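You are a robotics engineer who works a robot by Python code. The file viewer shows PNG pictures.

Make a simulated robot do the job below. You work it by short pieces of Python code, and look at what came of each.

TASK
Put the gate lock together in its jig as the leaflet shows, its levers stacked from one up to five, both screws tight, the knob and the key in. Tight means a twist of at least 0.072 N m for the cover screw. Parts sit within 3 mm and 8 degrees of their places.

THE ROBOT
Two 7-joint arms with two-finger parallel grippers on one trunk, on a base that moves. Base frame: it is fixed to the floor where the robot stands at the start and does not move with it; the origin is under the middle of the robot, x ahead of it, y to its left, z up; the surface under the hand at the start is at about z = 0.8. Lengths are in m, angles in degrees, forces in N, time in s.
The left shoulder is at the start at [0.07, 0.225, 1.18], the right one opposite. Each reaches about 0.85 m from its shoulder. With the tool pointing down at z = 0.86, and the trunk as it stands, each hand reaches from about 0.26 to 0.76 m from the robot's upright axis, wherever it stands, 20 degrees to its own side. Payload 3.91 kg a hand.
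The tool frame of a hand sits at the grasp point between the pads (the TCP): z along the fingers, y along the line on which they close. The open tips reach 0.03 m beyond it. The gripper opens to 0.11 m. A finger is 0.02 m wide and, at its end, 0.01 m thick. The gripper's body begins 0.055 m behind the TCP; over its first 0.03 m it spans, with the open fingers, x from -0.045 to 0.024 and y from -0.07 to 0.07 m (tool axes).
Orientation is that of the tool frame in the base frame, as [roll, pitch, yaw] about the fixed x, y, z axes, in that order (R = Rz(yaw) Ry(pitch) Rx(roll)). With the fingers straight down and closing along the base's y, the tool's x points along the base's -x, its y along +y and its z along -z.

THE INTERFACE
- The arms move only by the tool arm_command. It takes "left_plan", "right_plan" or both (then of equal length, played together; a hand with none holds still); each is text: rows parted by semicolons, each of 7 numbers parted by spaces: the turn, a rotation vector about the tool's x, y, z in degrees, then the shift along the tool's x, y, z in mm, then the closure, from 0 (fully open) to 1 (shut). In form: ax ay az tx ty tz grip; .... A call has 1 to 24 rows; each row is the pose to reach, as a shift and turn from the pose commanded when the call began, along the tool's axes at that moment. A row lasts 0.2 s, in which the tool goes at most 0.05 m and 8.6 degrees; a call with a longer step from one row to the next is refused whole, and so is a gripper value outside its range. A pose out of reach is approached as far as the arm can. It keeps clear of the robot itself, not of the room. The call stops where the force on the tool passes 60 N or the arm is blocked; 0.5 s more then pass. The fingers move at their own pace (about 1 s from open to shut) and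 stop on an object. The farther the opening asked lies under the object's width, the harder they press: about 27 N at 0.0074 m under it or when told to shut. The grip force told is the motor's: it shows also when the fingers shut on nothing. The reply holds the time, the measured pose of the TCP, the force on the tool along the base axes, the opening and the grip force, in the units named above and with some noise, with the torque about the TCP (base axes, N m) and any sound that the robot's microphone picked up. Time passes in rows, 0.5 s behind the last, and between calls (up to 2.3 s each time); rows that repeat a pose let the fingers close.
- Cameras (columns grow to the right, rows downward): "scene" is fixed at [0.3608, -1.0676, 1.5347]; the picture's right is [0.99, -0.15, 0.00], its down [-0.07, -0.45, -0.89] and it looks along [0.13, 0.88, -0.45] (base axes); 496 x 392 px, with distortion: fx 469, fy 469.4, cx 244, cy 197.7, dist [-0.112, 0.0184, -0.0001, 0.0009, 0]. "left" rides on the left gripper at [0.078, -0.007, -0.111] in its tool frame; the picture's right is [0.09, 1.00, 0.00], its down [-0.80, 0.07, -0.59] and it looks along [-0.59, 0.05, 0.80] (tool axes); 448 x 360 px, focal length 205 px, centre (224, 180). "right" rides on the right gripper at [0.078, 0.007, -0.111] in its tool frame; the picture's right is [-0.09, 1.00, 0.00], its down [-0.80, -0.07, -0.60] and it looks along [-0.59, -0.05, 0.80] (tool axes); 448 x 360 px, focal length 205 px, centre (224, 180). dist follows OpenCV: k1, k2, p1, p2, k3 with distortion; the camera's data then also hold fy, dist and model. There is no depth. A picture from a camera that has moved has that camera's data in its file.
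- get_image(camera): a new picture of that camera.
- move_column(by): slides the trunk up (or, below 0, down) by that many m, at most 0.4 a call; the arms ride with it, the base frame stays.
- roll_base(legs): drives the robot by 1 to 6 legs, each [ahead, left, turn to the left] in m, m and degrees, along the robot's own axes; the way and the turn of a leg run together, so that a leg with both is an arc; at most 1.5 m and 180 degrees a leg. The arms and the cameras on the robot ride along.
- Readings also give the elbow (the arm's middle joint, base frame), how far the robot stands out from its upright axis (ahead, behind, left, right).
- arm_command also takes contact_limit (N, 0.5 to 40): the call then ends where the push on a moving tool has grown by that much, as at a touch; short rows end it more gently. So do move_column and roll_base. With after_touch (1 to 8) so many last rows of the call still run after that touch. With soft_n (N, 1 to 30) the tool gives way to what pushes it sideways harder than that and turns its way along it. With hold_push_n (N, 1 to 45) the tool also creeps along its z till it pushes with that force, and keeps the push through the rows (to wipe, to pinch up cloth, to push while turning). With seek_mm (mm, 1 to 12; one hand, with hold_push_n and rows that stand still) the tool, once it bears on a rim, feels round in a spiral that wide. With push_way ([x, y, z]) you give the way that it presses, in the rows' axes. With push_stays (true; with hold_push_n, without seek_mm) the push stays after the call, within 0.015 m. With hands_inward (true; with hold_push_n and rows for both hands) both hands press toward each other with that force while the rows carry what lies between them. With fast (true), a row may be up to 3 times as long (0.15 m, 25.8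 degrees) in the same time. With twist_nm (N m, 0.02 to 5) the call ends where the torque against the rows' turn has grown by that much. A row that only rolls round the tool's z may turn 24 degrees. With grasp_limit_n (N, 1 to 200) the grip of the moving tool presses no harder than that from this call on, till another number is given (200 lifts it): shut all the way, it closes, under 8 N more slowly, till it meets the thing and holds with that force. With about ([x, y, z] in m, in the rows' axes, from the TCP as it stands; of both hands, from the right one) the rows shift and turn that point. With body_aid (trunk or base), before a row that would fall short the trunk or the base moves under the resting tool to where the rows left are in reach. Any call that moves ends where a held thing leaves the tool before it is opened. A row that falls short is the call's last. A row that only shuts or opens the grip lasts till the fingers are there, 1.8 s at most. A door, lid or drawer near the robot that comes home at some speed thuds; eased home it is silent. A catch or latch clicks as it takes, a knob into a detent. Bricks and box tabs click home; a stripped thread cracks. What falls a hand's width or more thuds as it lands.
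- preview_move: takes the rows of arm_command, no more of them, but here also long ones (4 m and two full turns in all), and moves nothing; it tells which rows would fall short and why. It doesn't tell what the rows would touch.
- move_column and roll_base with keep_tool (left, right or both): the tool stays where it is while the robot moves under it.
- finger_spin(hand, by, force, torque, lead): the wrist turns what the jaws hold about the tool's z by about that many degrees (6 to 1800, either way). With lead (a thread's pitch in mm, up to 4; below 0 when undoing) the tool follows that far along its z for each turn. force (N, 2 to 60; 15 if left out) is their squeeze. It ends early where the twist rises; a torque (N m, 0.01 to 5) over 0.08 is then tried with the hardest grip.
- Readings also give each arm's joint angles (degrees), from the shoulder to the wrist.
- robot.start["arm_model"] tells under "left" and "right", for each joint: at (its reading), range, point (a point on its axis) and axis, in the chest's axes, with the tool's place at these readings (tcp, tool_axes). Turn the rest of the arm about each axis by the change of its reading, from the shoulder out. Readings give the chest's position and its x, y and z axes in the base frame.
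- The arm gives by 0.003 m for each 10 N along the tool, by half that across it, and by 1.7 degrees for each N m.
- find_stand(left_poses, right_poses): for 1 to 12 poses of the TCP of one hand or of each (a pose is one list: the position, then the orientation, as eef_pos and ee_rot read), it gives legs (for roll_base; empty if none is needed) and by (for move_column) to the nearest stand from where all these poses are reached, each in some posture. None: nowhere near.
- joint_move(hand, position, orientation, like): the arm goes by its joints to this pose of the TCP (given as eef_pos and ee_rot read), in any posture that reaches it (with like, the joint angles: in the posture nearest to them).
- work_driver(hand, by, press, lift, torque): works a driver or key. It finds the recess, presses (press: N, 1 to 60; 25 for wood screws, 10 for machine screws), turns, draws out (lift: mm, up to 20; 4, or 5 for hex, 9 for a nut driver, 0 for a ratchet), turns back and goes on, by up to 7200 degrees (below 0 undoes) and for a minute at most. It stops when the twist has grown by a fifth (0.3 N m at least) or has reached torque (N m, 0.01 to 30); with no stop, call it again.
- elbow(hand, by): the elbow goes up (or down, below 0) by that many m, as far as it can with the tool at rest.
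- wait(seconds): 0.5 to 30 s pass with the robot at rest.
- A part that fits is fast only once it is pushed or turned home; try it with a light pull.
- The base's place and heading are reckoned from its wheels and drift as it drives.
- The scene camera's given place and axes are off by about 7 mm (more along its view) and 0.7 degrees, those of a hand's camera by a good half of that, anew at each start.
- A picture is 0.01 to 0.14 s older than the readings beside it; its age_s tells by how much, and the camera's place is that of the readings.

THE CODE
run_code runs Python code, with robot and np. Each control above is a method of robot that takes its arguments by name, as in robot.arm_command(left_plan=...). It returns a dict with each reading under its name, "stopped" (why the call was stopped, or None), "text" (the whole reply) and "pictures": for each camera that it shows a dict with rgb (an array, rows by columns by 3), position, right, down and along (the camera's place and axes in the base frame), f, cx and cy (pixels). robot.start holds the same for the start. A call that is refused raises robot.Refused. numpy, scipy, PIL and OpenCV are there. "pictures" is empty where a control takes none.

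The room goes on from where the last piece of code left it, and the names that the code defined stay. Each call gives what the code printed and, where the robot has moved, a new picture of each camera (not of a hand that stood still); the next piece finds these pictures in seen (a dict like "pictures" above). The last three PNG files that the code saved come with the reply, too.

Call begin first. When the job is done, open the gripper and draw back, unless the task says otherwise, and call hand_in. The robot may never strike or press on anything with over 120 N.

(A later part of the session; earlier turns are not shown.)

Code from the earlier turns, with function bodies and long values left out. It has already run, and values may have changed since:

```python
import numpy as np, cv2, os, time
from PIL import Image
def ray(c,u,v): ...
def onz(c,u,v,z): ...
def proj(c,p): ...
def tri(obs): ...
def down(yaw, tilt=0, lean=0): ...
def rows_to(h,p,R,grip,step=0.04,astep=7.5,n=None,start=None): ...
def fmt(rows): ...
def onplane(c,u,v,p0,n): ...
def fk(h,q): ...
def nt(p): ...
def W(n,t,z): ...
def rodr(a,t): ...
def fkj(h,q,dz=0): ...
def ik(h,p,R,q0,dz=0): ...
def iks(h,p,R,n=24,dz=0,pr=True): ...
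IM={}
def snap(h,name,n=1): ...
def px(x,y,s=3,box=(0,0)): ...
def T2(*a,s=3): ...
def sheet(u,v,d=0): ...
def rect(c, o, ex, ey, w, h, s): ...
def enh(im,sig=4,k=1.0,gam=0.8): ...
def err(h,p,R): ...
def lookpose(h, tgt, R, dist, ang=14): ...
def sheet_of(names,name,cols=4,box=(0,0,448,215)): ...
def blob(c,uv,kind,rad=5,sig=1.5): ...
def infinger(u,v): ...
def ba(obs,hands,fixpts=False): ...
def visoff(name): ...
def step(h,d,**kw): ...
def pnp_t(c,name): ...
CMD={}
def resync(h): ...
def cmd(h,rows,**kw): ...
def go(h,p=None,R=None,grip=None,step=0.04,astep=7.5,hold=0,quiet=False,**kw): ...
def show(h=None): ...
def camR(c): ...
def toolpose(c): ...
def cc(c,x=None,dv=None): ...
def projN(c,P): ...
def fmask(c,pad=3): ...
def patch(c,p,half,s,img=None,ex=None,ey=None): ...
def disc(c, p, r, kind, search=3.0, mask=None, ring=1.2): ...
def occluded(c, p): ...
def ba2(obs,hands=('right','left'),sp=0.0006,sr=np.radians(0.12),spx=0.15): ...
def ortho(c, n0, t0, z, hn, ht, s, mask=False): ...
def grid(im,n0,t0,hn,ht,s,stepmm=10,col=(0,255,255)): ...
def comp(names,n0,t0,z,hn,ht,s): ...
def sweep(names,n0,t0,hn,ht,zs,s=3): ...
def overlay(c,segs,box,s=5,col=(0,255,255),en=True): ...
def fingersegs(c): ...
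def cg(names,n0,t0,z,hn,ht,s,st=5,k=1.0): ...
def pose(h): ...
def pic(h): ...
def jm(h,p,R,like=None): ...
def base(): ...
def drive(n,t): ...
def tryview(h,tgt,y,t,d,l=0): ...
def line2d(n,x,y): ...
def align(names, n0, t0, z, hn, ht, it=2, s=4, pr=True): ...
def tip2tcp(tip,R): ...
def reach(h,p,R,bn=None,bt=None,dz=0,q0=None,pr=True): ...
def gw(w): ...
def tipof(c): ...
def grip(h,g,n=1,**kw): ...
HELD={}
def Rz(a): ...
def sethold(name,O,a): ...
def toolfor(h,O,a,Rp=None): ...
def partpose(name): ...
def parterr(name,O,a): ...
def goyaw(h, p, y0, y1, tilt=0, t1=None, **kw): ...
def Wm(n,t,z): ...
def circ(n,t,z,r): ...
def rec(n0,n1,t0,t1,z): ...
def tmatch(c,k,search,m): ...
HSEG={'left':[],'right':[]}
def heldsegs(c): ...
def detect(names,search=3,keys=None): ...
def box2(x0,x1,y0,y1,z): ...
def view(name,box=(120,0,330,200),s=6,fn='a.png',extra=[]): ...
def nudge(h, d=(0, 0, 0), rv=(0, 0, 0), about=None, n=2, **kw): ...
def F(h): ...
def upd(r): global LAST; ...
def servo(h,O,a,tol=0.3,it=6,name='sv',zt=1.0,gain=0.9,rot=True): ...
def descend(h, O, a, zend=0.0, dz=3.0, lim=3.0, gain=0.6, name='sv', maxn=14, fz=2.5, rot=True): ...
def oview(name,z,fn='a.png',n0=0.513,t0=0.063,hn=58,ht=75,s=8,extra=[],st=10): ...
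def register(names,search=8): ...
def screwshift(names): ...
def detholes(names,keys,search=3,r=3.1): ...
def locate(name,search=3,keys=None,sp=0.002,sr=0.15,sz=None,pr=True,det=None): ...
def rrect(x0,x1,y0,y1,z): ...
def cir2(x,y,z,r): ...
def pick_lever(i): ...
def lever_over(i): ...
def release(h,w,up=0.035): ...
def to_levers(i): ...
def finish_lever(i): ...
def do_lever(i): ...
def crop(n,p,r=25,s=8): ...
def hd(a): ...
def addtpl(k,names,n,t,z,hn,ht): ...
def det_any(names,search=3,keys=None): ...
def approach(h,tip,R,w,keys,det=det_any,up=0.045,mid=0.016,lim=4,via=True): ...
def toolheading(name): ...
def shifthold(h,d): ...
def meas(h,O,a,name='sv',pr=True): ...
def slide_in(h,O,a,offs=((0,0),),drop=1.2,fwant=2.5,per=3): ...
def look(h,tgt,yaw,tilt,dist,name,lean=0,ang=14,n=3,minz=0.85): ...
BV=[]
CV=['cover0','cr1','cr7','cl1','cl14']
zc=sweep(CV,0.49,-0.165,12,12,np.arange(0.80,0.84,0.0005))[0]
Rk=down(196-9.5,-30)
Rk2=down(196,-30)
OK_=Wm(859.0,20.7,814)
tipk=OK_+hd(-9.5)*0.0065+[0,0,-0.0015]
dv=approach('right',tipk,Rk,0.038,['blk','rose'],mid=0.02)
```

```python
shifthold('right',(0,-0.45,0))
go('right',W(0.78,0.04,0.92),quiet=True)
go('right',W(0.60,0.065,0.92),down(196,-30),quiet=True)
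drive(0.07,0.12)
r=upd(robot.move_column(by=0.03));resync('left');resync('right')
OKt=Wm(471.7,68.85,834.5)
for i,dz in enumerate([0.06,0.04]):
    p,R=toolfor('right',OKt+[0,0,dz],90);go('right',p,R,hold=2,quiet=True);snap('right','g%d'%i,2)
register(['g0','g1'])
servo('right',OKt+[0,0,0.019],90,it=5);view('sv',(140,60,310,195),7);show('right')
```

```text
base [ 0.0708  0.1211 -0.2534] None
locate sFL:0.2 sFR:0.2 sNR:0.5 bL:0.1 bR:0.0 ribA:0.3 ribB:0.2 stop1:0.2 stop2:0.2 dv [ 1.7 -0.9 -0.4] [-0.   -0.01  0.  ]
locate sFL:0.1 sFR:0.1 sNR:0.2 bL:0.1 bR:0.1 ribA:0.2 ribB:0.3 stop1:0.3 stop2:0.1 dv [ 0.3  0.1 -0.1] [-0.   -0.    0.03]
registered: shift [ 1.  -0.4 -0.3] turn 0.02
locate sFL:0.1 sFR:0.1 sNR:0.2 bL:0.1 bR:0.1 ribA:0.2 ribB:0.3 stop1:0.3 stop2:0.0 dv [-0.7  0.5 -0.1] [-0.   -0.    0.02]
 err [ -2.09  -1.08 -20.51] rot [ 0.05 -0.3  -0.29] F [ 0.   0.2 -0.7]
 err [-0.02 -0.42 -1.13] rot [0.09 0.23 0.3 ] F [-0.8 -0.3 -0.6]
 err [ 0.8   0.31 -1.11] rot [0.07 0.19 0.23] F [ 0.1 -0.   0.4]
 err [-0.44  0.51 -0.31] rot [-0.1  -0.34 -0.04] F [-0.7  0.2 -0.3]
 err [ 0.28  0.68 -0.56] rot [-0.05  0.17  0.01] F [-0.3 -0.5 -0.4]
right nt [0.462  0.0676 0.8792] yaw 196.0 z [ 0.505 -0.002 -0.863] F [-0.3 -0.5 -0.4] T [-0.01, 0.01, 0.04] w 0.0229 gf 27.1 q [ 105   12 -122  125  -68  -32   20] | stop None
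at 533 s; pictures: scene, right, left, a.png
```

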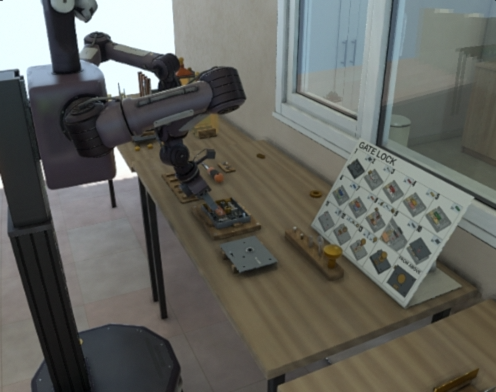

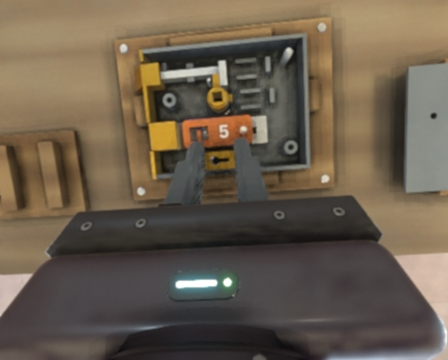

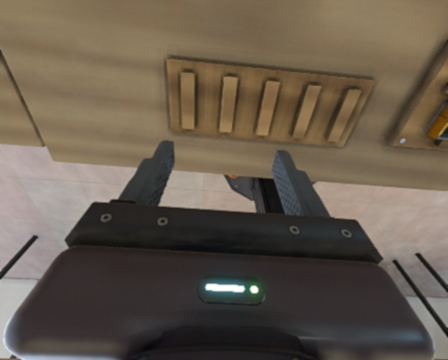

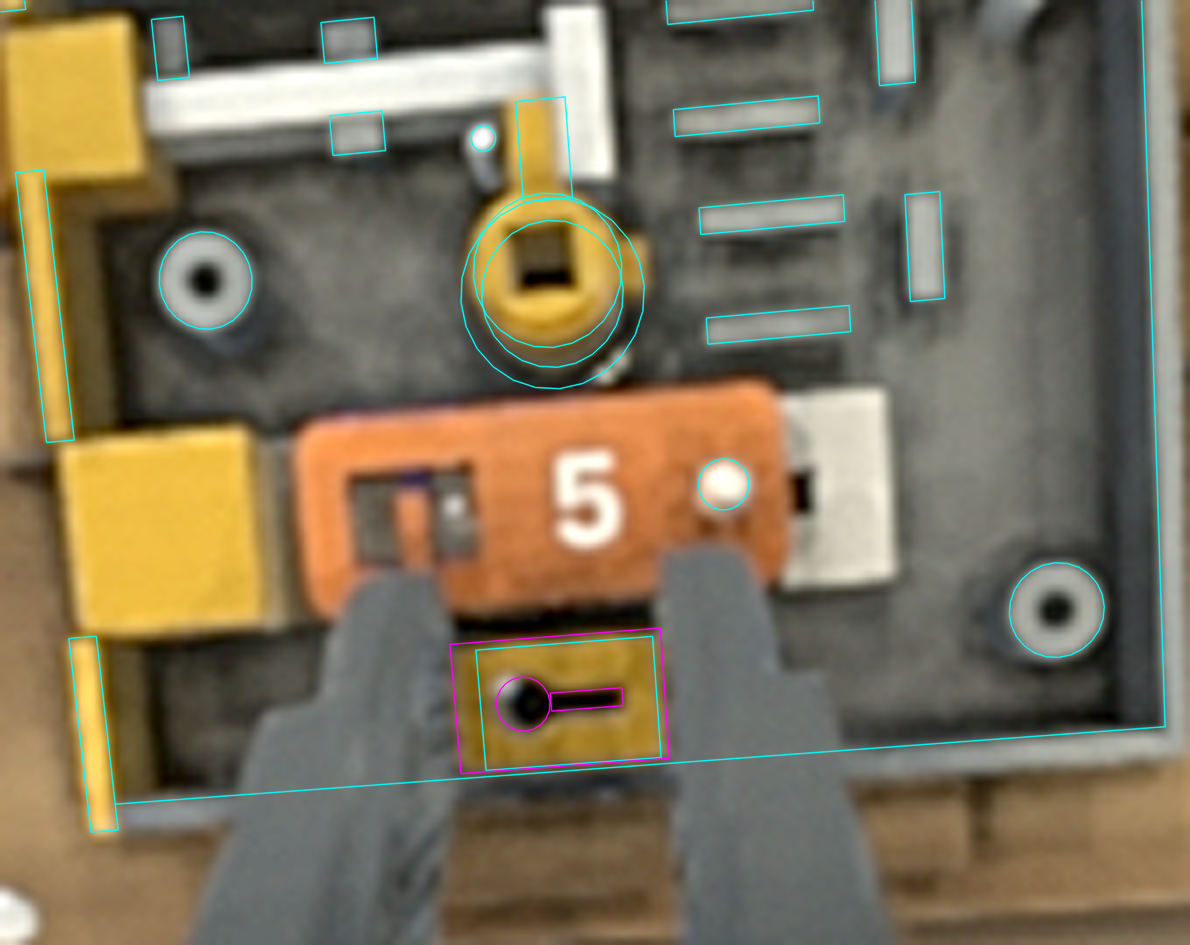

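```python
en=descend('right',OKt,90,zend=-2,dz=2.0,lim=3,fz=2,rot=False);view('sv',(170,110,280,195),9);
```

```text
left 19.5 err [0.27 0.69] rot [-0.05  0.17  0.01] F [-0.3 -0.5 -0.4] T [-0.01  0.01  0.04] 
 left 17.7 err [-0.34 -0.15] rot [-0.06  0.18 -0.03] F [ 0.2 -0.1 -0.1] T [ 0.01  0.05 -0.01] 
 left 16.1 err [-0.2 -0.1] rot [-0.04  0.19  0.01] F [-0.1  0.  -0.5] T [-0.01  0.   -0.03] 
 left 13.3 err [0.51 1.09] rot [-0.09  0.18  0.01] F [-0.2  0.1 -0.3] T [ 0.01 -0.02  0.02] 
 left 12.5 err [ 0.03 -0.06] rot [-0.04  0.19 -0.02] F [ 0.1  0.5 -0.2] T [-0.    0.03  0.01] 
 left 10.5 err [ 0.42 -0.23] rot [-0.    0.15  0.02] F [ 0.3  0.2 -0.5] T [0.01 0.05 0.  ] 
 left 8.6 err [-0.54 -0.66] rot [-0.02  0.23 -0.01] F [-0.4  0.2  0. ] T [ 0.01 -0.   -0.03] 
 left 6.6 err [ 0.14 -0.67] rot [-0.03  0.24  0.02] F [-0.   0.3 -0.4] T [-0.01  0.01  0.01] 
 left 4.5 err [1.14 0.19] rot [-0.07  0.23  0.  ] F [ 0.4 -0.1 -0.4] T [-0.02  0.04 -0.02] 
 left 2.9 err [-0.06 -0.32] rot [-0.06  0.36 -0.02] F [ 1.2 -0.1 -0.7] T [ 0.01 -0.07  0.  ] stopped in row 2 (right hand): the force on the tool changed by as much as was asked; the commanded pose now lies on the row's line, as far along as the tool got
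at 540 s; pictures: scene, right, a.png
```

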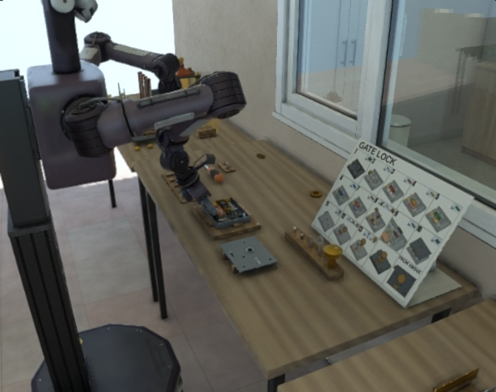

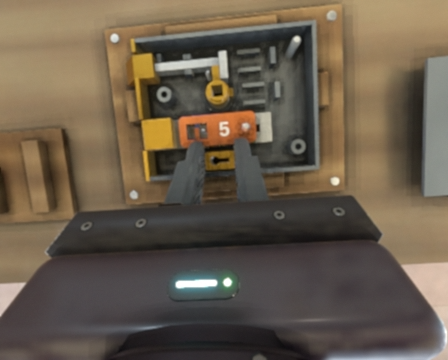

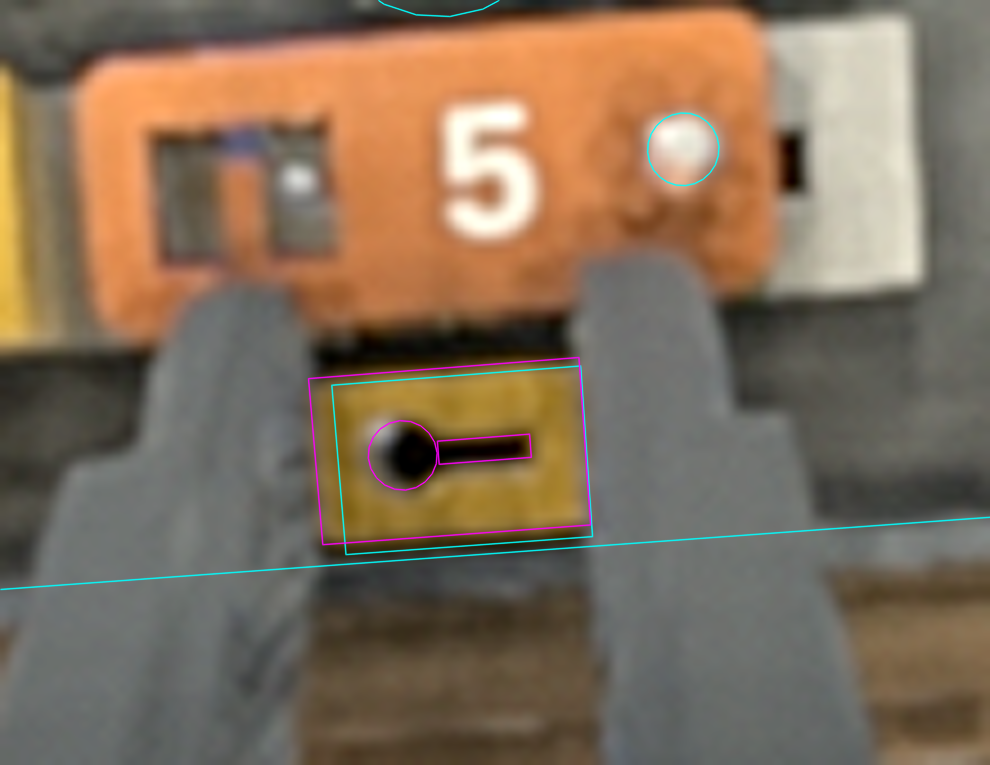

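```python
OKt=Wm(472.0,68.85,834.5)
nudge('right',Wm(0.3,-0.2,0.0),n=3)
en=descend('right',OKt,90,zend=-2,dz=1.2,lim=4,fz=3,rot=False)
```

```text
left 3.0 err [0.01 0.04] rot [-0.08  0.21 -0.01] F [ 0.6  0.2 -0.6] T [-0.04 -0.02 -0.01] 
 left 2.0 err [ 0.21 -0.03] rot [-0.    0.26  0.02] F [-0.3 -0.1 -0.6] T [ 0.   -0.02 -0.02] 
 left 0.5 err [ 0.23 -0.76] rot [0.   0.24 0.01] F [0.3 0.1 0. ] T [-0.   -0.01 -0.02] 
 left -0.6 err [-0.1  -0.23] rot [-0.06  0.2  -0.01] F [-0.1 -0.2 -0.3] T [0.03 0.   0.  ] 
 left -0.7 err [ 0.17 -0.15] rot [-0.01  0.23  0.03] F [0.  0.7 3.8] T [-0.   -0.01 -0.01] stopped in row 3 (right hand): the force on the tool changed by as much as was asked; the commanded pose now lies on the row's line, as far along as the tool got
at 544 s; pictures: scene, right
```

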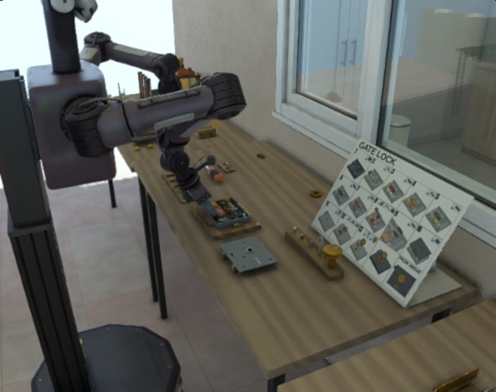

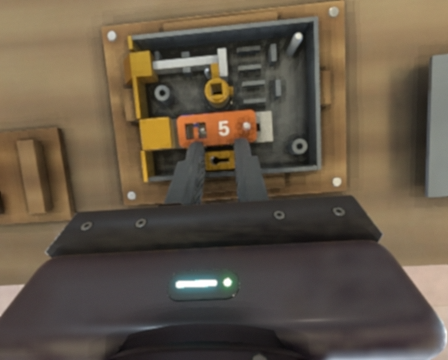

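```python
nudge('right',Wm(0,0,0.6),n=2)
release('right',0.028);HELD.pop('right',None)
go('right',CMD['right'][0]+[0,0,0.01],grip=gw(0.09),quiet=True)
V=[]
for i,v in enumerate([(196,-25,0.22),(150,-5,0.21),(250,-5,0.21)]):
    look('right',W(0.49,0.065,0.83),*v,'n%d'%i);locate('n%d'%i);V.append('n%d'%i)
print('block',sweep(V,0.472,0.0688,6,9,np.arange(0.825,0.845,0.0005)))
Image.fromarray(cg(V,0.513,0.065,0.834,58,76,8,10)).save('a.png')
go('right',W(0.52,-0.05,0.93),down(196),quiet=True)
go('right',W(0.55,-0.2,0.92),down(196))
SP=W(0.674,0.431,0.81);SV=[]
for i,v in enumerate([(196,-14,0.195),(196,5,0.2),(150,-14,0.195),(110,-14,0.195),(240,-10,0.195),(286,-10,0.195)]):
    t_=tryview('left',SP,*v);print(t_)
    if t_[0]>2: continue
    look('left',SP,*v,'sp%d'%i,minz=0.835);SV.append('sp%d'%i)
Image.fromarray(np.vstack([np.hstack([crop(n,SP,55,4) for n in (SV*2)[i:i+3]]) for i in(0,3)])).save('b.png')
```

```text
right nt [0.4638 0.0672 0.8566] yaw 196.0 z [ 0.503 -0.    -0.864] F [-0.5 -0.5  1.2] T [-0.02, 0.0, 0.02] w 0.0277 gf 0.1 q [ 102   12 -124  122  -66  -35   18] | stop None
locate sFL:0.2 sNR:0.3 bL:0.0 bR:0.1 ribA:0.3 ribB:0.4 stop1:0.2 stop2:0.1 dv [0.  0.9 0.2] [ 0.   -0.01 -0.  ]
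locate sFL:0.6 sNR:0.5 sNL:0.1 bL:0.1 bR:0.1 ribB:0.4 stop2:0.4 dv [ 0.7  0.  -0.7] [-0.02  0.02  0.04]
locate sFR:0.3 sNR:0.2 sNL:0.2 bL:0.0 bR:0.1 ribA:0.1 ribB:0.2 stop1:0.1 stop2:0.0 dv [0.3 0.5 0.1] [0.02 0.02 0.05]
block (np.float64(0.8335), np.float32(0.93))
right nt [ 0.5512 -0.197   0.9169] yaw 196.1 z [-0.002 -0.    -1.   ] F [ 0.2  0.9 -0.3] T [0.01, 0.02, 0.03] w 0.0903 gf 0.0 q [ 115   54 -129   99  -70   12  -48] | stop None
(0, 18, array([  89.,   55., -102.,   90.,  -66.,   -8.,  -56.]))
short sp0 0.005253385704089911
left nt [0.6233 0.4198 0.8759] yaw 196.0 z [ 0.24  -0.002 -0.971] F [ 0.6  0.  -0.2] T [-0.01, -0.02, 0.0] w 0.0804 gf 0.0 q [ 104   51 -123   93  -57   -2  -49] | stop None
(0, 9, array([ 100.,   31., -122.,   60.,  -75.,   23.,  -62.]))
(0, 20, array([  90.,   56., -103.,   78.,  -64.,    8., -112.]))
(0, 18, array([ 100.,   41., -127.,   58.,  -61.,   35., -154.]))
(0, 13, array([  96.,   38., -113.,   78.,  -71.,   -1.,   -5.]))
(0, 9, array([  97.,   22., -121.,   55.,  -75.,   13.,   34.]))
at 572 s; pictures: scene, right, left, a.png, b.png
```

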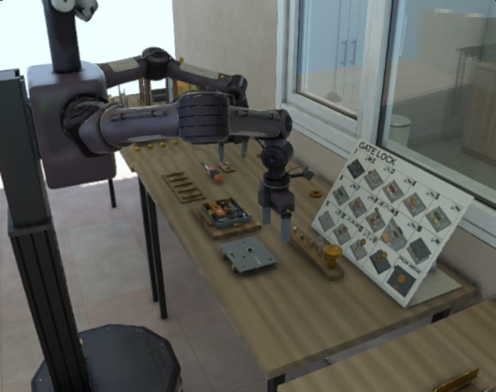

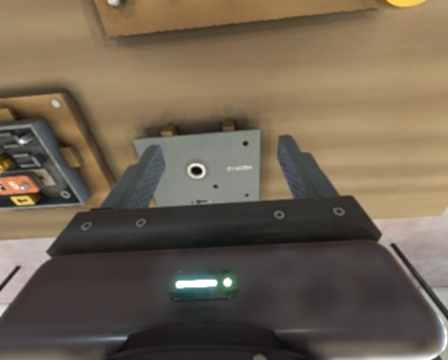

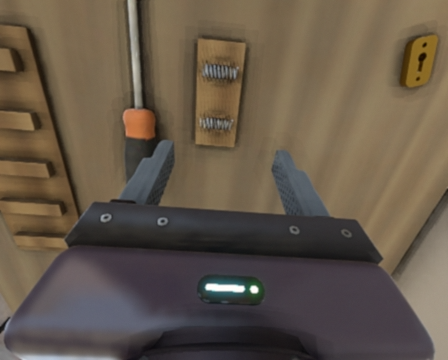

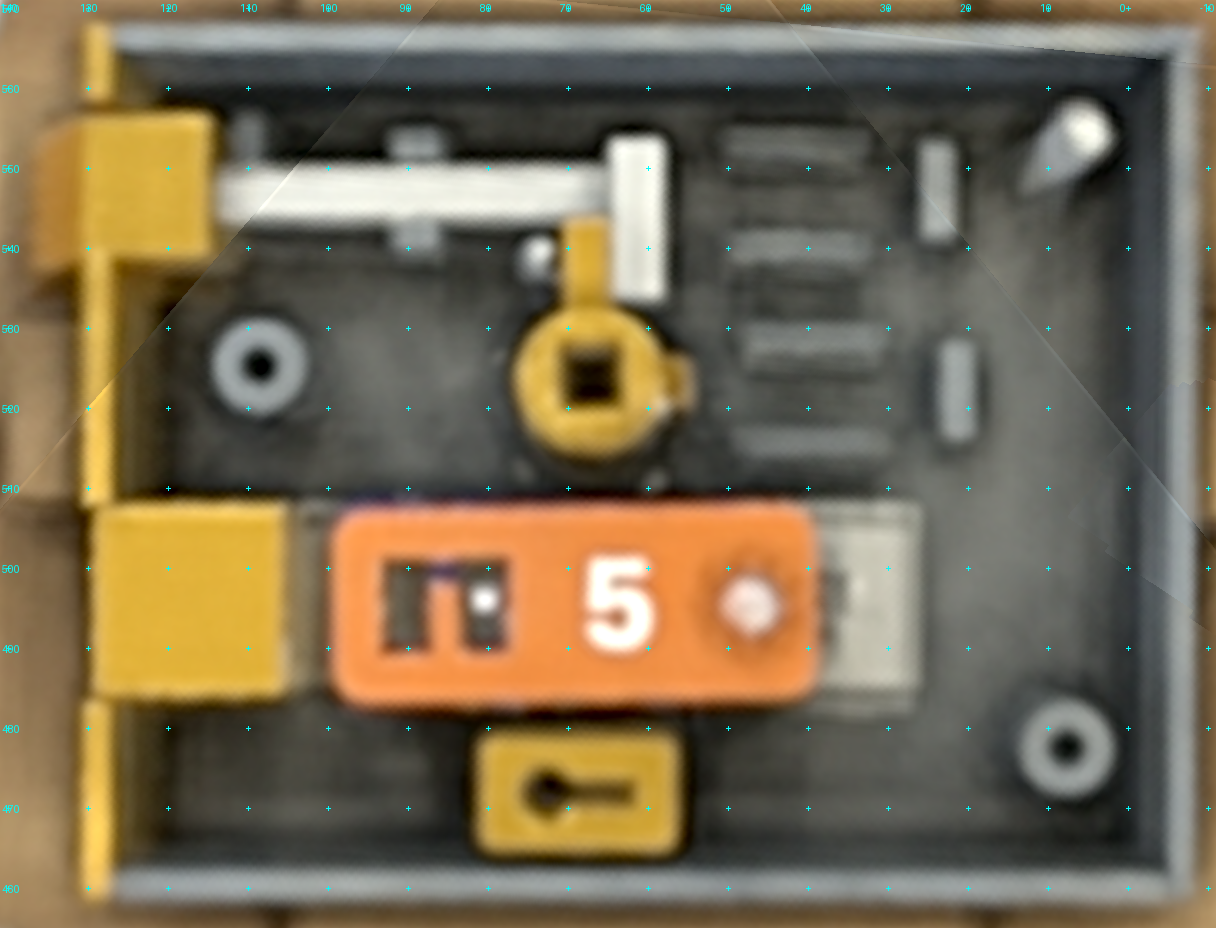

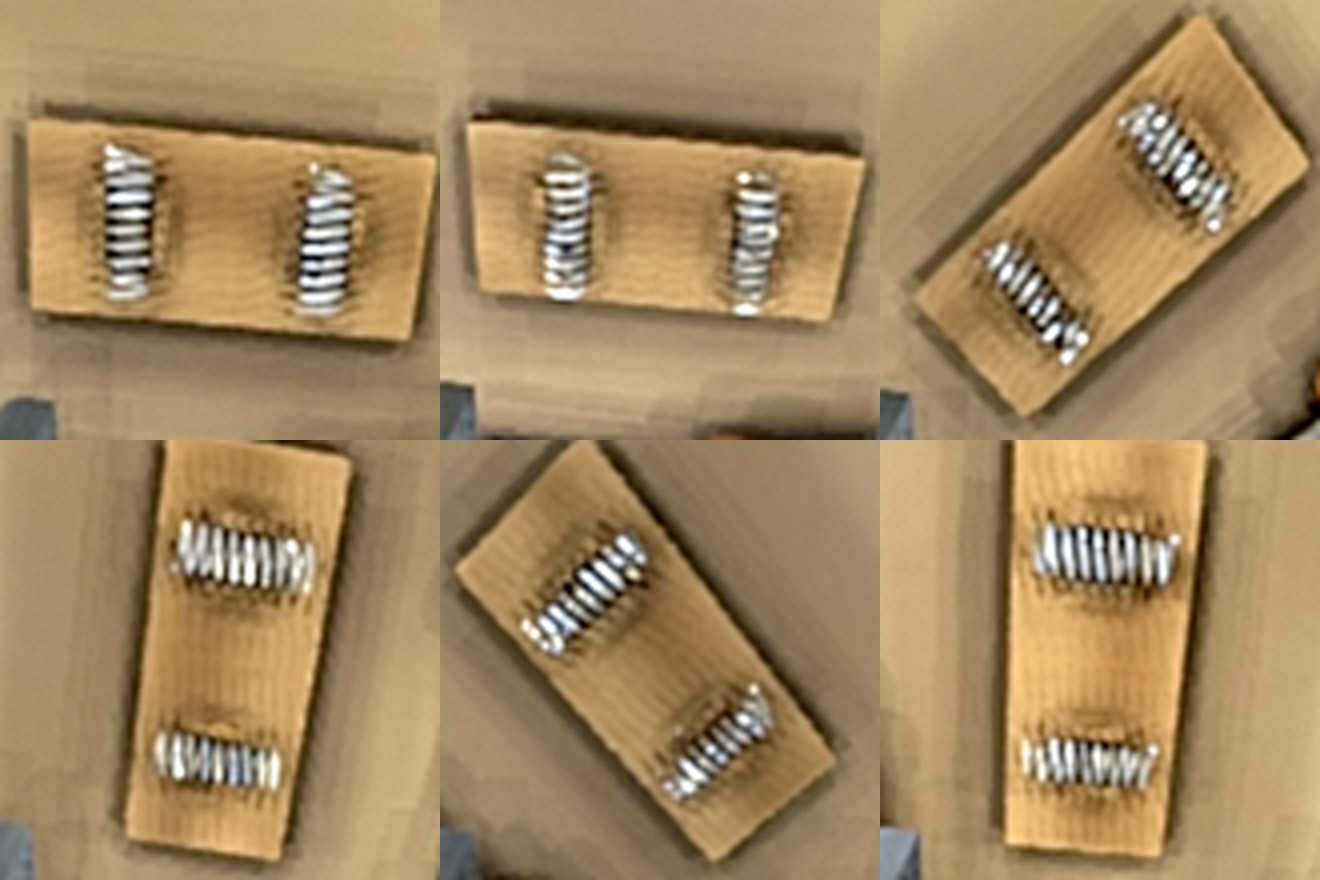

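```python
zs=np.arange(0.796,0.83,0.0005)
z0=sweep(SV,0.674,0.396,24,7,zs);print('board',z0)
zb=z0[0];align(SV,0.674,0.431,zb,25,48)
print('board',sweep(SV,0.674,0.396,24,7,zs),'springs',sweep(SV,0.674,0.409,18,6,zs),sweep(SV,0.674,0.453,18,6,zs))
zz=sweep(SV,0.674,0.409,18,6,zs)[0]
Image.fromarray(np.vstack([cg(SV,0.674,0.431,zz,23,48,13),np.array(grid(enh(ortho('sp0',0.674,0.431,zz-0.003,23,48,13),10),0.674,0.431,23,48,13,5))])).save('a.png')
```

```text
board (np.float64(0.8075), np.float32(0.88))
align [[np.float64(0.3), np.float64(1.0)], [np.float64(-0.2), np.float64(-0.1)], [np.float64(0.3), np.float64(-1.1)], [np.float64(-0.1), np.float64(-1.0)], [np.float64(0.3), np.float64(0.8)], [np.float64(-0.5), np.float64(0.3)]]
board (np.float64(0.808), np.float32(0.92)) springs (np.float64(0.808), np.float32(0.63)) (np.float64(0.807), np.float32(0.67))
at 572 s; pictures: a.png
```

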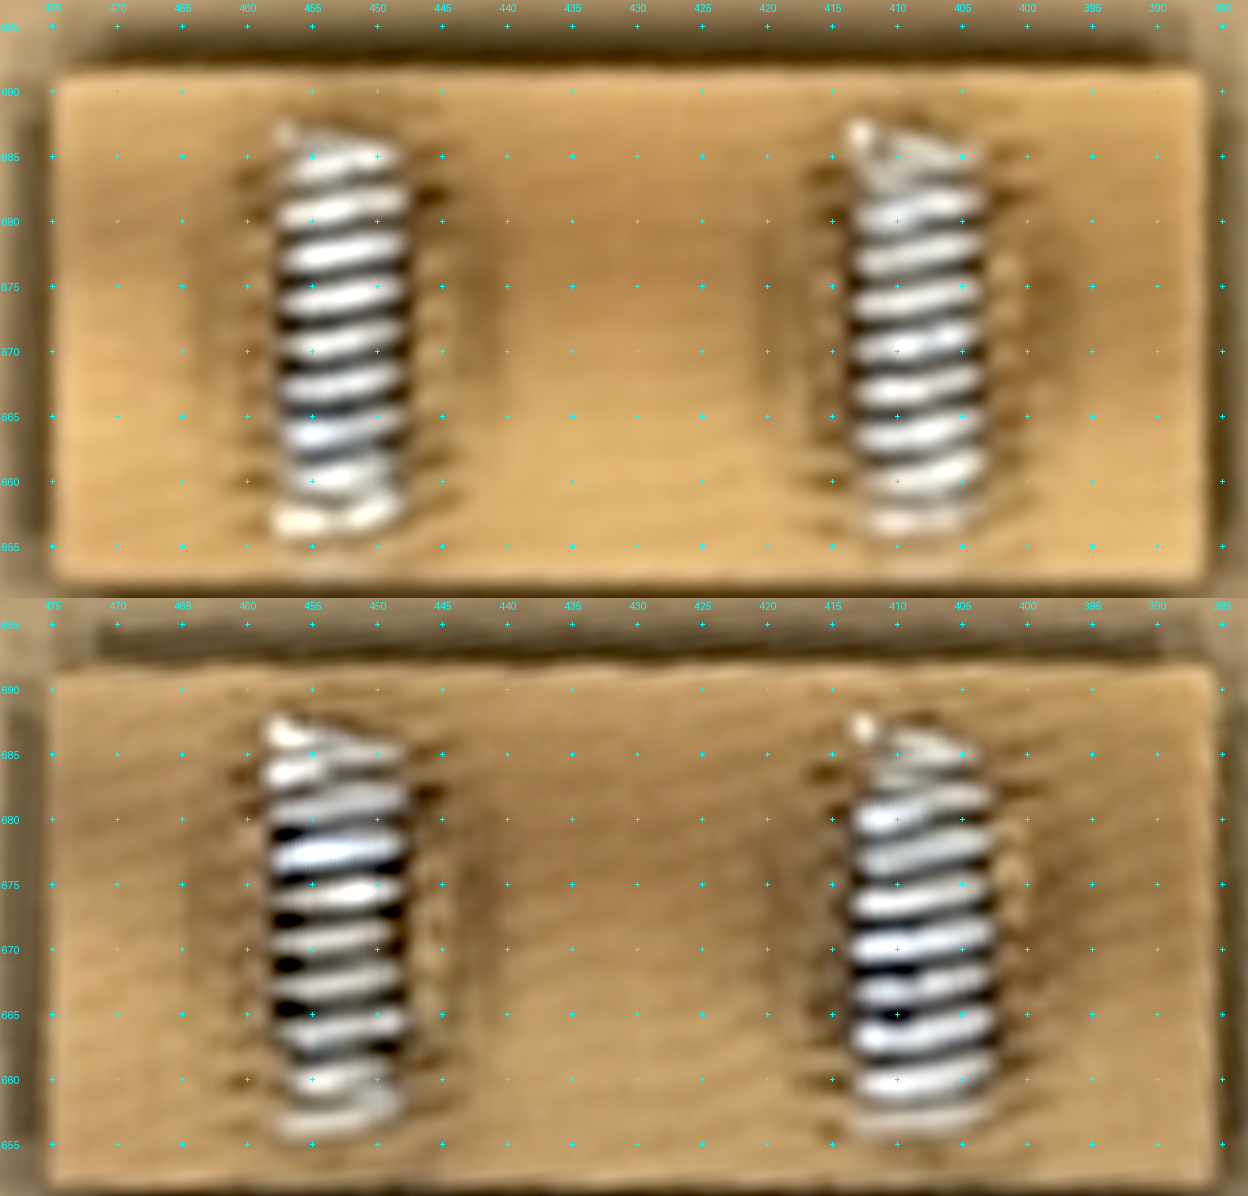

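```python
print('wire end',sweep(SV,0.6868,0.4128,2.5,2.5,zs),'mid',sweep(SV,0.672,0.4084,6,2.5,zs),sweep(SV,0.672,0.4528,6,2.5,zs),'rib',sweep(SV,0.672,0.401,10,2,zs))
addtpl('trayR',SV,686,392,807.7,9,9);addtpl('trayL',SV,686,469,807.7,9,9)
Rsp=down(196);S1=Wm(671.7,408.4,812.7)
go('left',W(0.66,0.42,0.90),down(220),grip=gw(0.03),quiet=True)
dv=approach('left',S1+Wm(3,0,-1.7),Rsp,0.02,['trayR','trayL'],lim=3);show('left')
grid(enh(ortho('pl',0.672,0.42,0.8127,35,60,10),8),0.672,0.42,35,60,10,5).save('a.png')
```

```text
wire end (np.float64(0.8125), np.float32(0.77)) mid (np.float64(0.8175), np.float32(0.58)) (np.float64(0.8075), np.float32(0.72)) rib (np.float64(0.8275), np.float32(0.78))
locate trayR:0.4 trayL:0.3 dv [-1.7  0.2  0.6] [ 0.    0.   -0.03]
 tip err [  0.3   1.  -16.4] [ 0.3 -0.4  0.4]
locate trayL:0.1 dv [-0.6  1.7  0.1] [0.   0.   0.01]
 tip err [ 0.  -1.6  0.6] [ 1.4 -0.1  0.1]
 tip err [ 0.2 -0.1  0.1] [-0.1 -0.2  0. ]
left nt [0.6756 0.4088 0.8407] yaw 196.1 z [ 0.002  0.    -1.   ] F [-0.1 -0.2  0. ] T [-0.01, 0.0, 0.02] w 0.0202 gf 0.1 q [  94   29 -124   57  -64   19  -58] | stop None
at 579 s; pictures: scene, left, a.png
```

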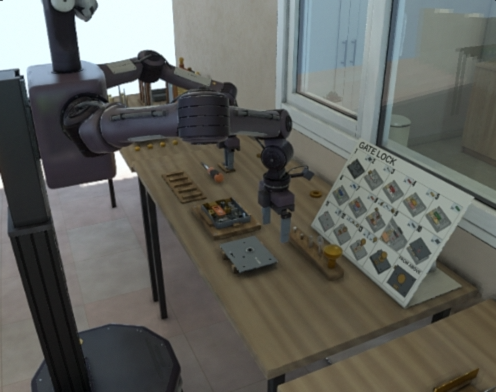

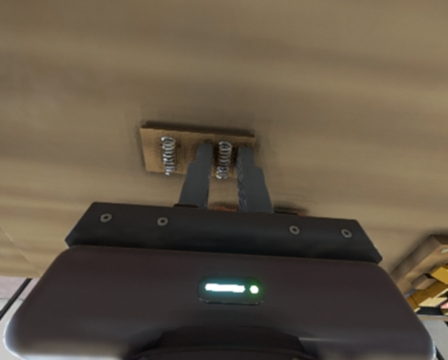

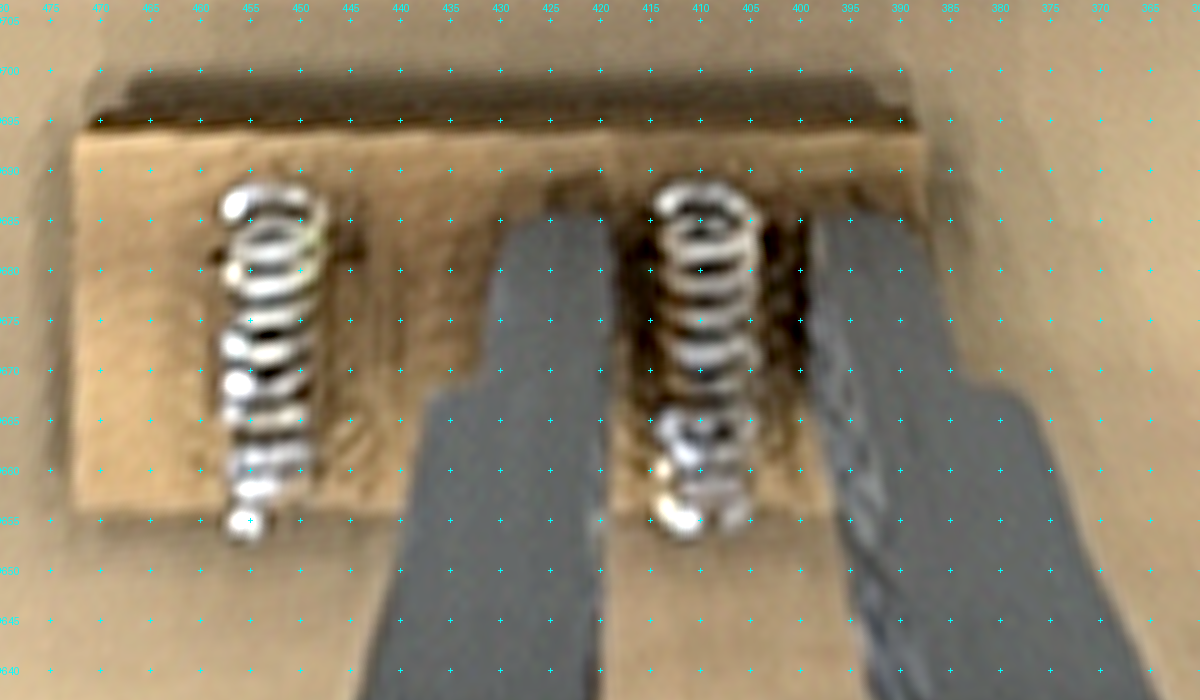

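```python
grip('left',1.0,2,grasp_limit_n=12);snap('left','pl2',3);IM['pl2']['dv']=dv.copy()
go('left',CMD['left'][0]+[0,0,0.02],step=0.007,hold=1);snap('left','pl3',3)
sethold('pl2',Wm(671.5,408.8,812.6),toolheading('pl2')+180)
def cyl(x0,x1,r): return [[(x,r*np.cos(a),r*np.sin(a)) for a in np.linspace(0,2*np.pi,21)] for x in(x0,x1)]
HSEG['left']=cyl(-15.3,15.3,5)
Image.fromarray(np.hstack([view(n,(195,125,255,190),11,None) for n in('pl2','pl3')])).save('a.png')
```

```text
left nt [0.6751 0.4098 0.8411] yaw 196.1 z [ 0. -0. -1.] F [0.  0.  1.2] T [-0.03, 0.01, -0.02] w 0.0086 gf 16.6 q [  94   29 -124   57  -64   20  -58] | stop None
left nt [0.676  0.4078 0.8605] yaw 196.1 z [ 0. -0. -1.] F [-1.1 -0.5 -0.6] T [-0.02, 0.01, -0.01] w 0.0086 gf 16.6 q [  96   30 -123   59  -66   20  -58] | stop None
held at [-2.3  0.8 28.8]
at 581 s; pictures: scene, left, a.png
```

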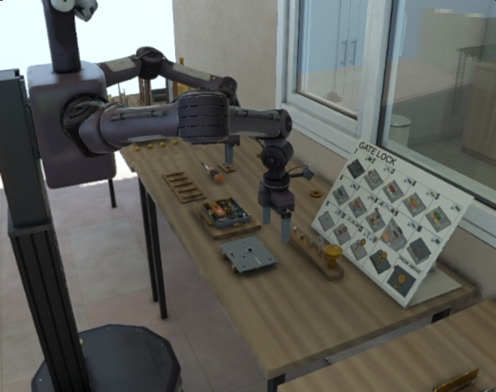

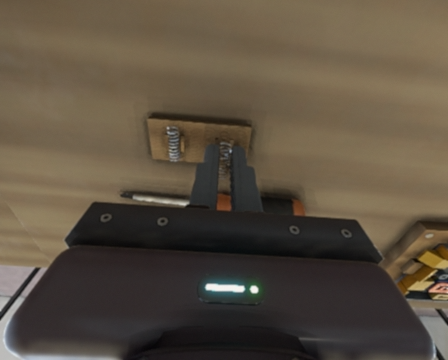

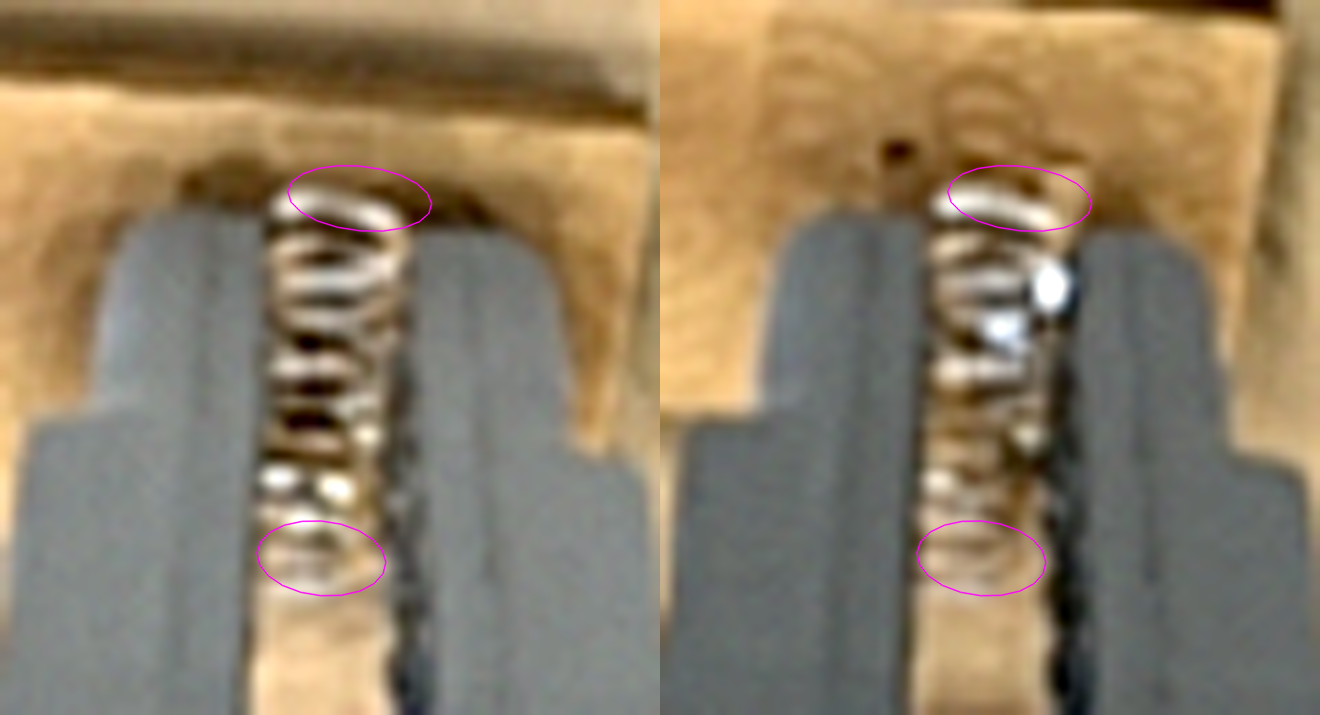

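```python
HELD['left']=(np.array([-0.0028,-0.0003,0.0288]),HELD['left'][1])
def spring_over(O):
    go('left',CMD['left'][0]+[0,0,0.04],quiet=True)
    go('left',W(0.58,0.2,0.905),down(150),quiet=True)
    p,R=toolfor('left',O+[0,0,0.04],90);go('left',p,R,hold=1,quiet=True)
    servo('left',O+[0,0,0.017],90,it=5,tol=0.4);view('sv',(150,60,310,195),7)
OS=Wm(523.7,39.0,824.6);spring_over(OS)
```

```text
locate sFR:0.2 sNR:0.2 bR:0.1 stop1:0.3 stop2:0.3 dv [-1.4  1.8 -0.1] [0.   0.01 0.  ]
 err [ -0.85  -1.52 -22.67] rot [ 0.15 -0.11 -0.04] F [-0.3 -0.7  0.2]
 err [-1.26 -0.89 -0.58] rot [-0.34  0.32 -0.17] F [ 0.3  0.2 -0.4]
 err [ 0.19  0.08 -0.4 ] rot [ 0.1   0.23 -0.13] F [-0.6  1.  -0.7]
at 588 s; pictures: scene, left, a.png
```

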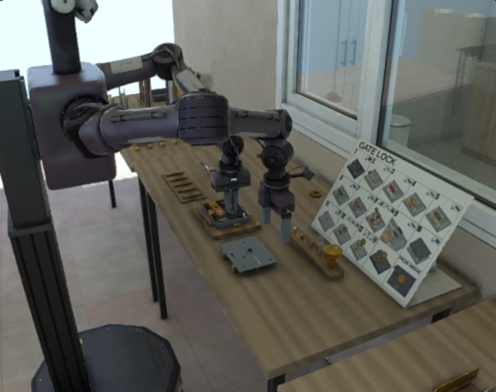

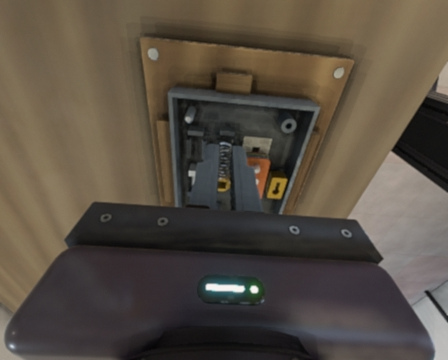

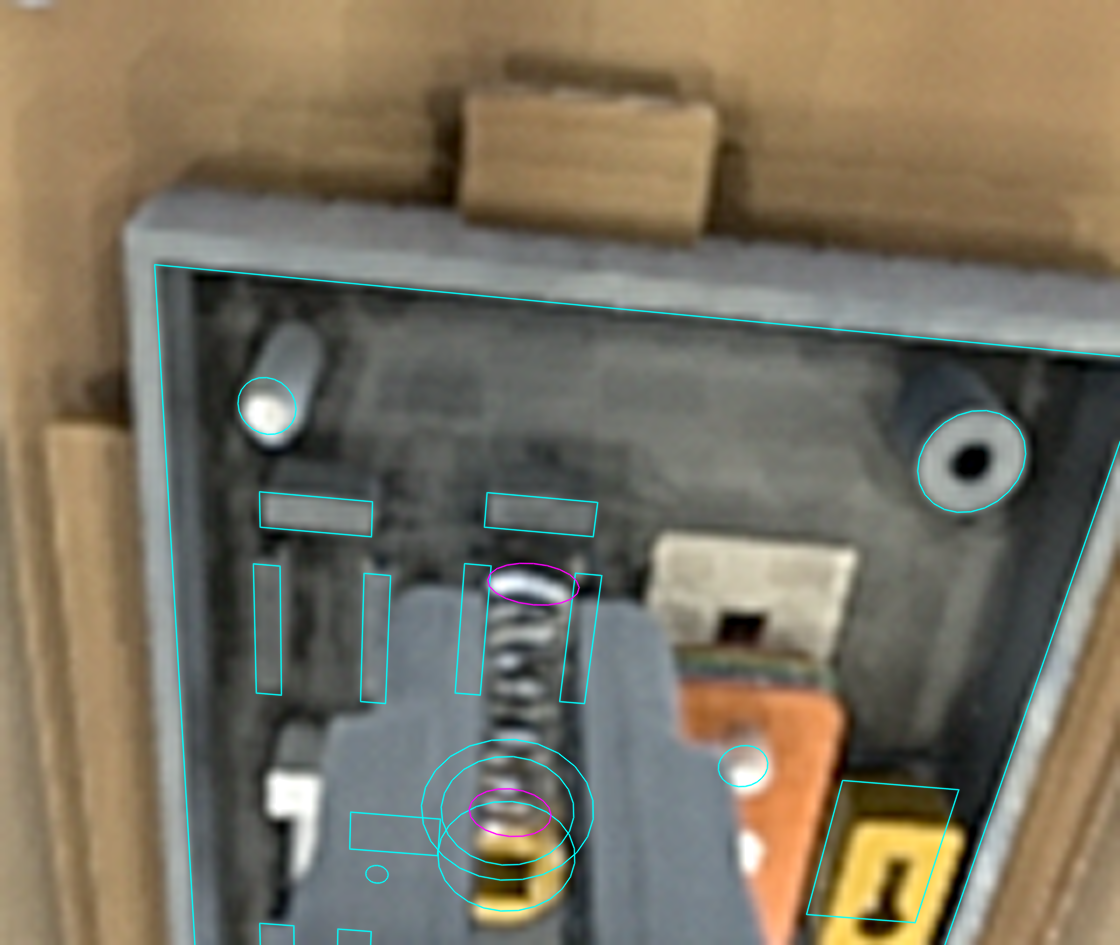

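```python
en=descend('left',OS,90,zend=3.6,dz=2.0,lim=2.5,fz=1.5,rot=False);view('sv',(170,100,280,195),9);
```

```text
left 17.4 err [0.19 0.08] rot [ 0.1   0.23 -0.13] F [-0.6  1.  -0.7] T [-0.02 -0.    0.06] 
 left 16.6 err [0.29 0.49] rot [ 0.01 -0.36  0.26] F [-0.2  0.5 -0.2] T [ 0.01  0.01 -0.01] 
 left 14.4 err [1.51 0.05] rot [-0.   -0.33  0.15] F [ 0.  -0.   0.3] T [ 0.   -0.02  0.01] 
 left 13.0 err [ 0.32 -0.01] rot [ 0.06 -0.27  0.16] F [-0.1  0.3  0.2] T [-0.01 -0.02  0.02] 
 left 11.1 err [ 0.71 -0.88] rot [ 0.05 -0.25  0.14] F [ 0.  -0.2  1.9] T [-0.04  0.   -0.02]
at 591 s; pictures: scene, left, a.png
```

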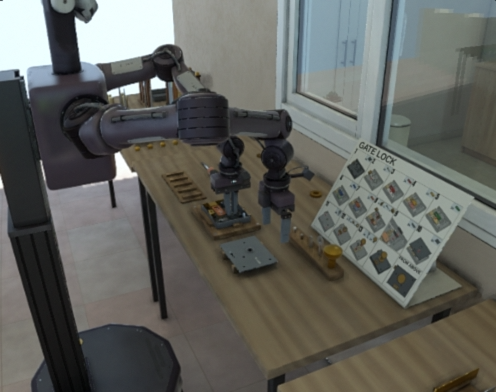

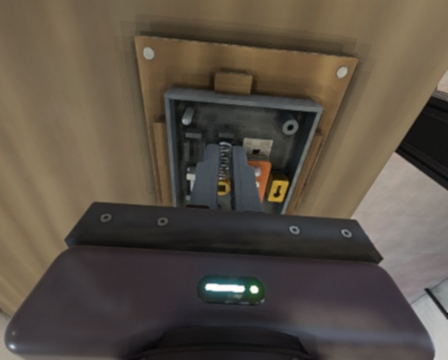

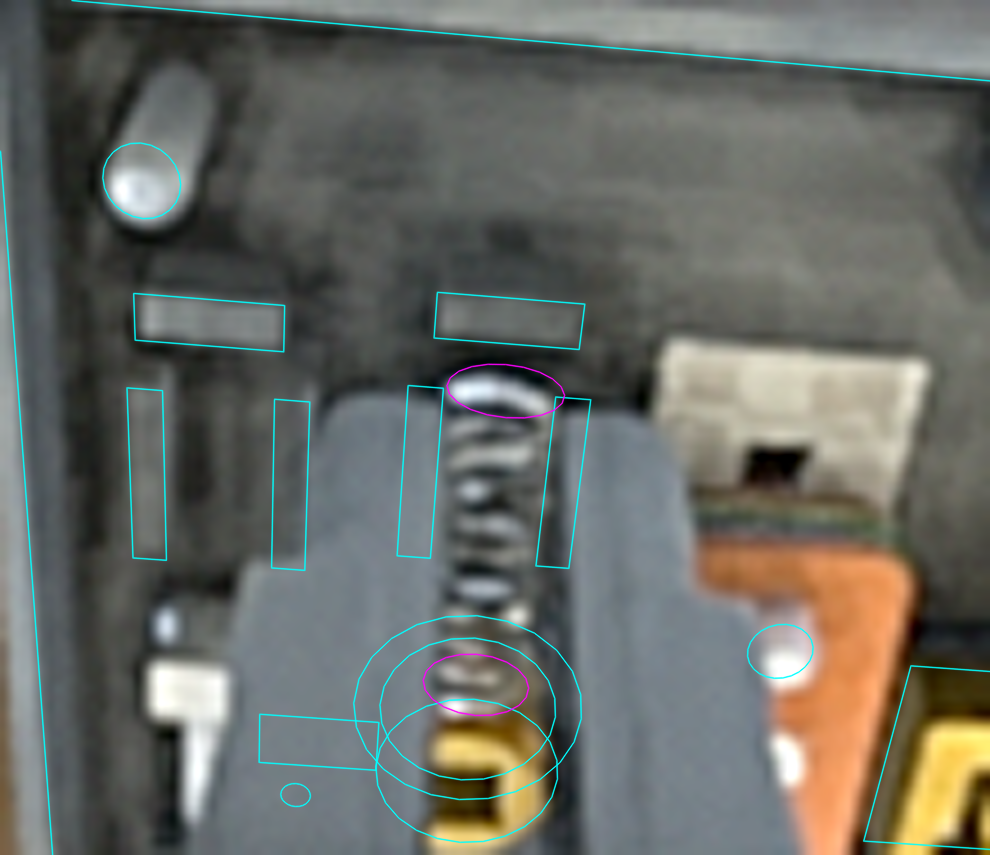

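```python
OS=Wm(524.2,38.8,824.6)
nudge('left',Wm(0.5,-0.5,1.5),n=2)
servo('left',OS+[0,0,0.012],90,it=5,tol=0.3,rot=False)
en=descend('left',OS,90,zend=3.6,dz=1.5,lim=2.5,fz=1.5,rot=False);view('sv',(170,100,280,195),9);
```

```text
locate sFR:0.1 sNR:0.2 bR:0.1 stop1:0.4 dv [-0.2  3.3 -0.1] [ 0.01 -0.    0.05]
 err [0.85 0.   0.31] rot [-0.01 -0.31  0.18] F [-0.1  0.7  0. ]
 err [-0.35  0.23  0.43] rot [ 0.02 -0.27  0.24] F [-0.2 -0.1  0.6]
 err [-0.54  0.07  0.18] rot [ 0.02 -0.22  0.22] F [ 0.8 -0.6 -0.3]
 err [ 0.06  0.14 -0.59] rot [ 0.05 -0.22  0.21] F [ 0.7 -0.8 -0.1]
 left 12.6 err [0.05 0.15] rot [ 0.05 -0.22  0.21] F [ 0.7 -0.8 -0.1] T [ 0.02 -0.01  0.  ] 
 left 11.1 err [-0.25 -0.39] rot [ 0.01 -0.3   0.19] F [-0.1  0.1  0.2] T [-0.01 -0.03  0.  ] 
 left 10.4 err [-0.64  0.4 ] rot [ 0.03 -0.28  0.23] F [ 0.  -0.9  2.6] T [-0.02  0.02  0.02] stopped in row 3 (left hand): the force on the tool changed by as much as was asked; the commanded pose now lies on the row's line, as far along as the tool got
at 595 s; pictures: scene, a.png
```

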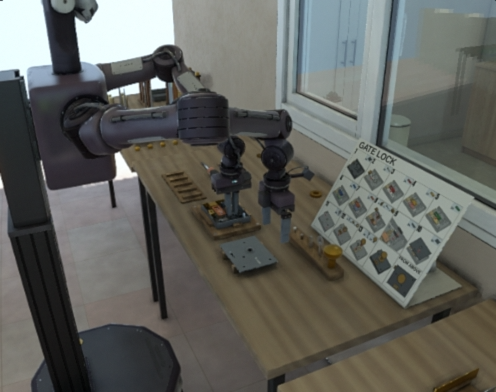

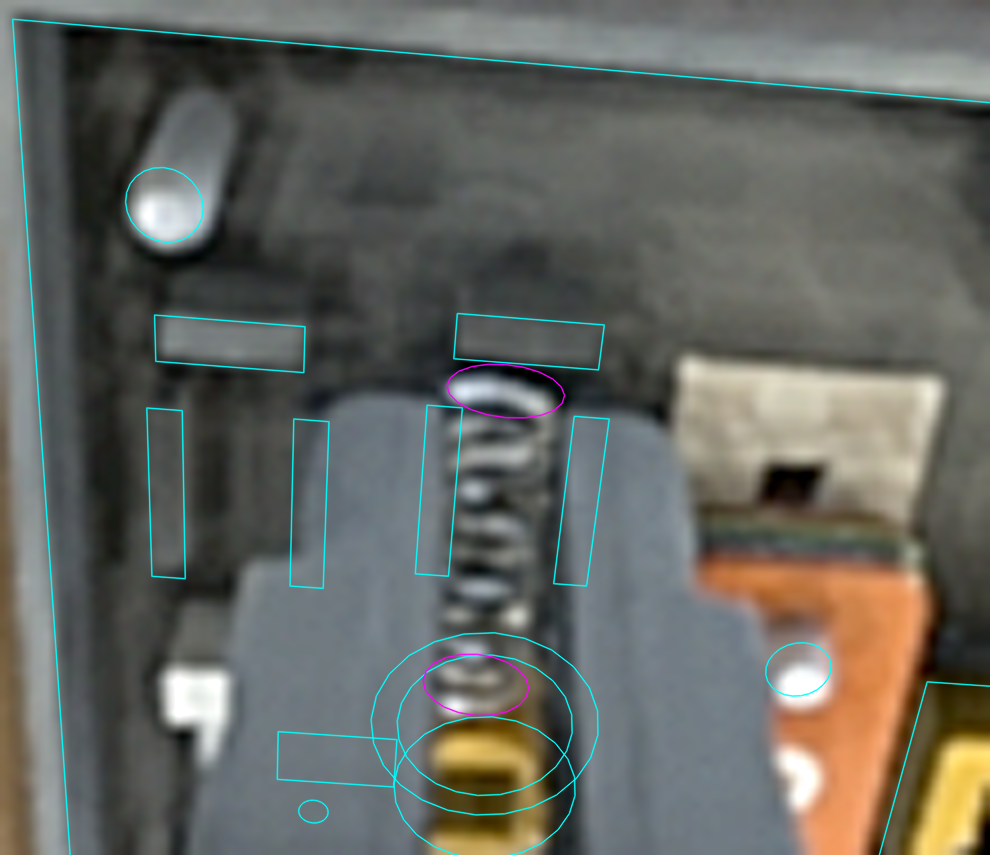

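```python
def ft(h,n=10):
    f=[];t=[]
    for i in range(n):
        r=upd(robot.wait(seconds=0.5));f.append(r[h+'_mean force']);t.append(r[h+'_torque'])
    return nt(np.mean(f,0)),nt(np.mean(t,0))
def lever_arm(f,t,rz): # contact point (n,t) from TCP, given its height rz
    return np.array([(rz*f[0]-t[1])/f[2],(t[0]+rz*f[1])/f[2]])*1000
f1,t1=ft('left',20);snap('left','tmp',3)
nudge('left',Wm(0,0,2.5),n=2);f0,t0=ft('left',20);snap('left','tmp2',3)
print(f1,t1,f0,t0,lever_arm(f1-f0,t1-t0,-0.033))
Image.fromarray(np.hstack([overlay(n,[],(195,125,255,190),11) for n in('pl3','tmp2')])).save('a.png')
```

```text
[ 0.0045 -0.0606  0.5025] [ 0.0075 -0.0047 -0.004 ] [ 0.001  -0.0944 -0.0495] [0.001  0.0034 0.003 ] [14.4857  9.782 ]
at 616 s; pictures: scene, a.png
```

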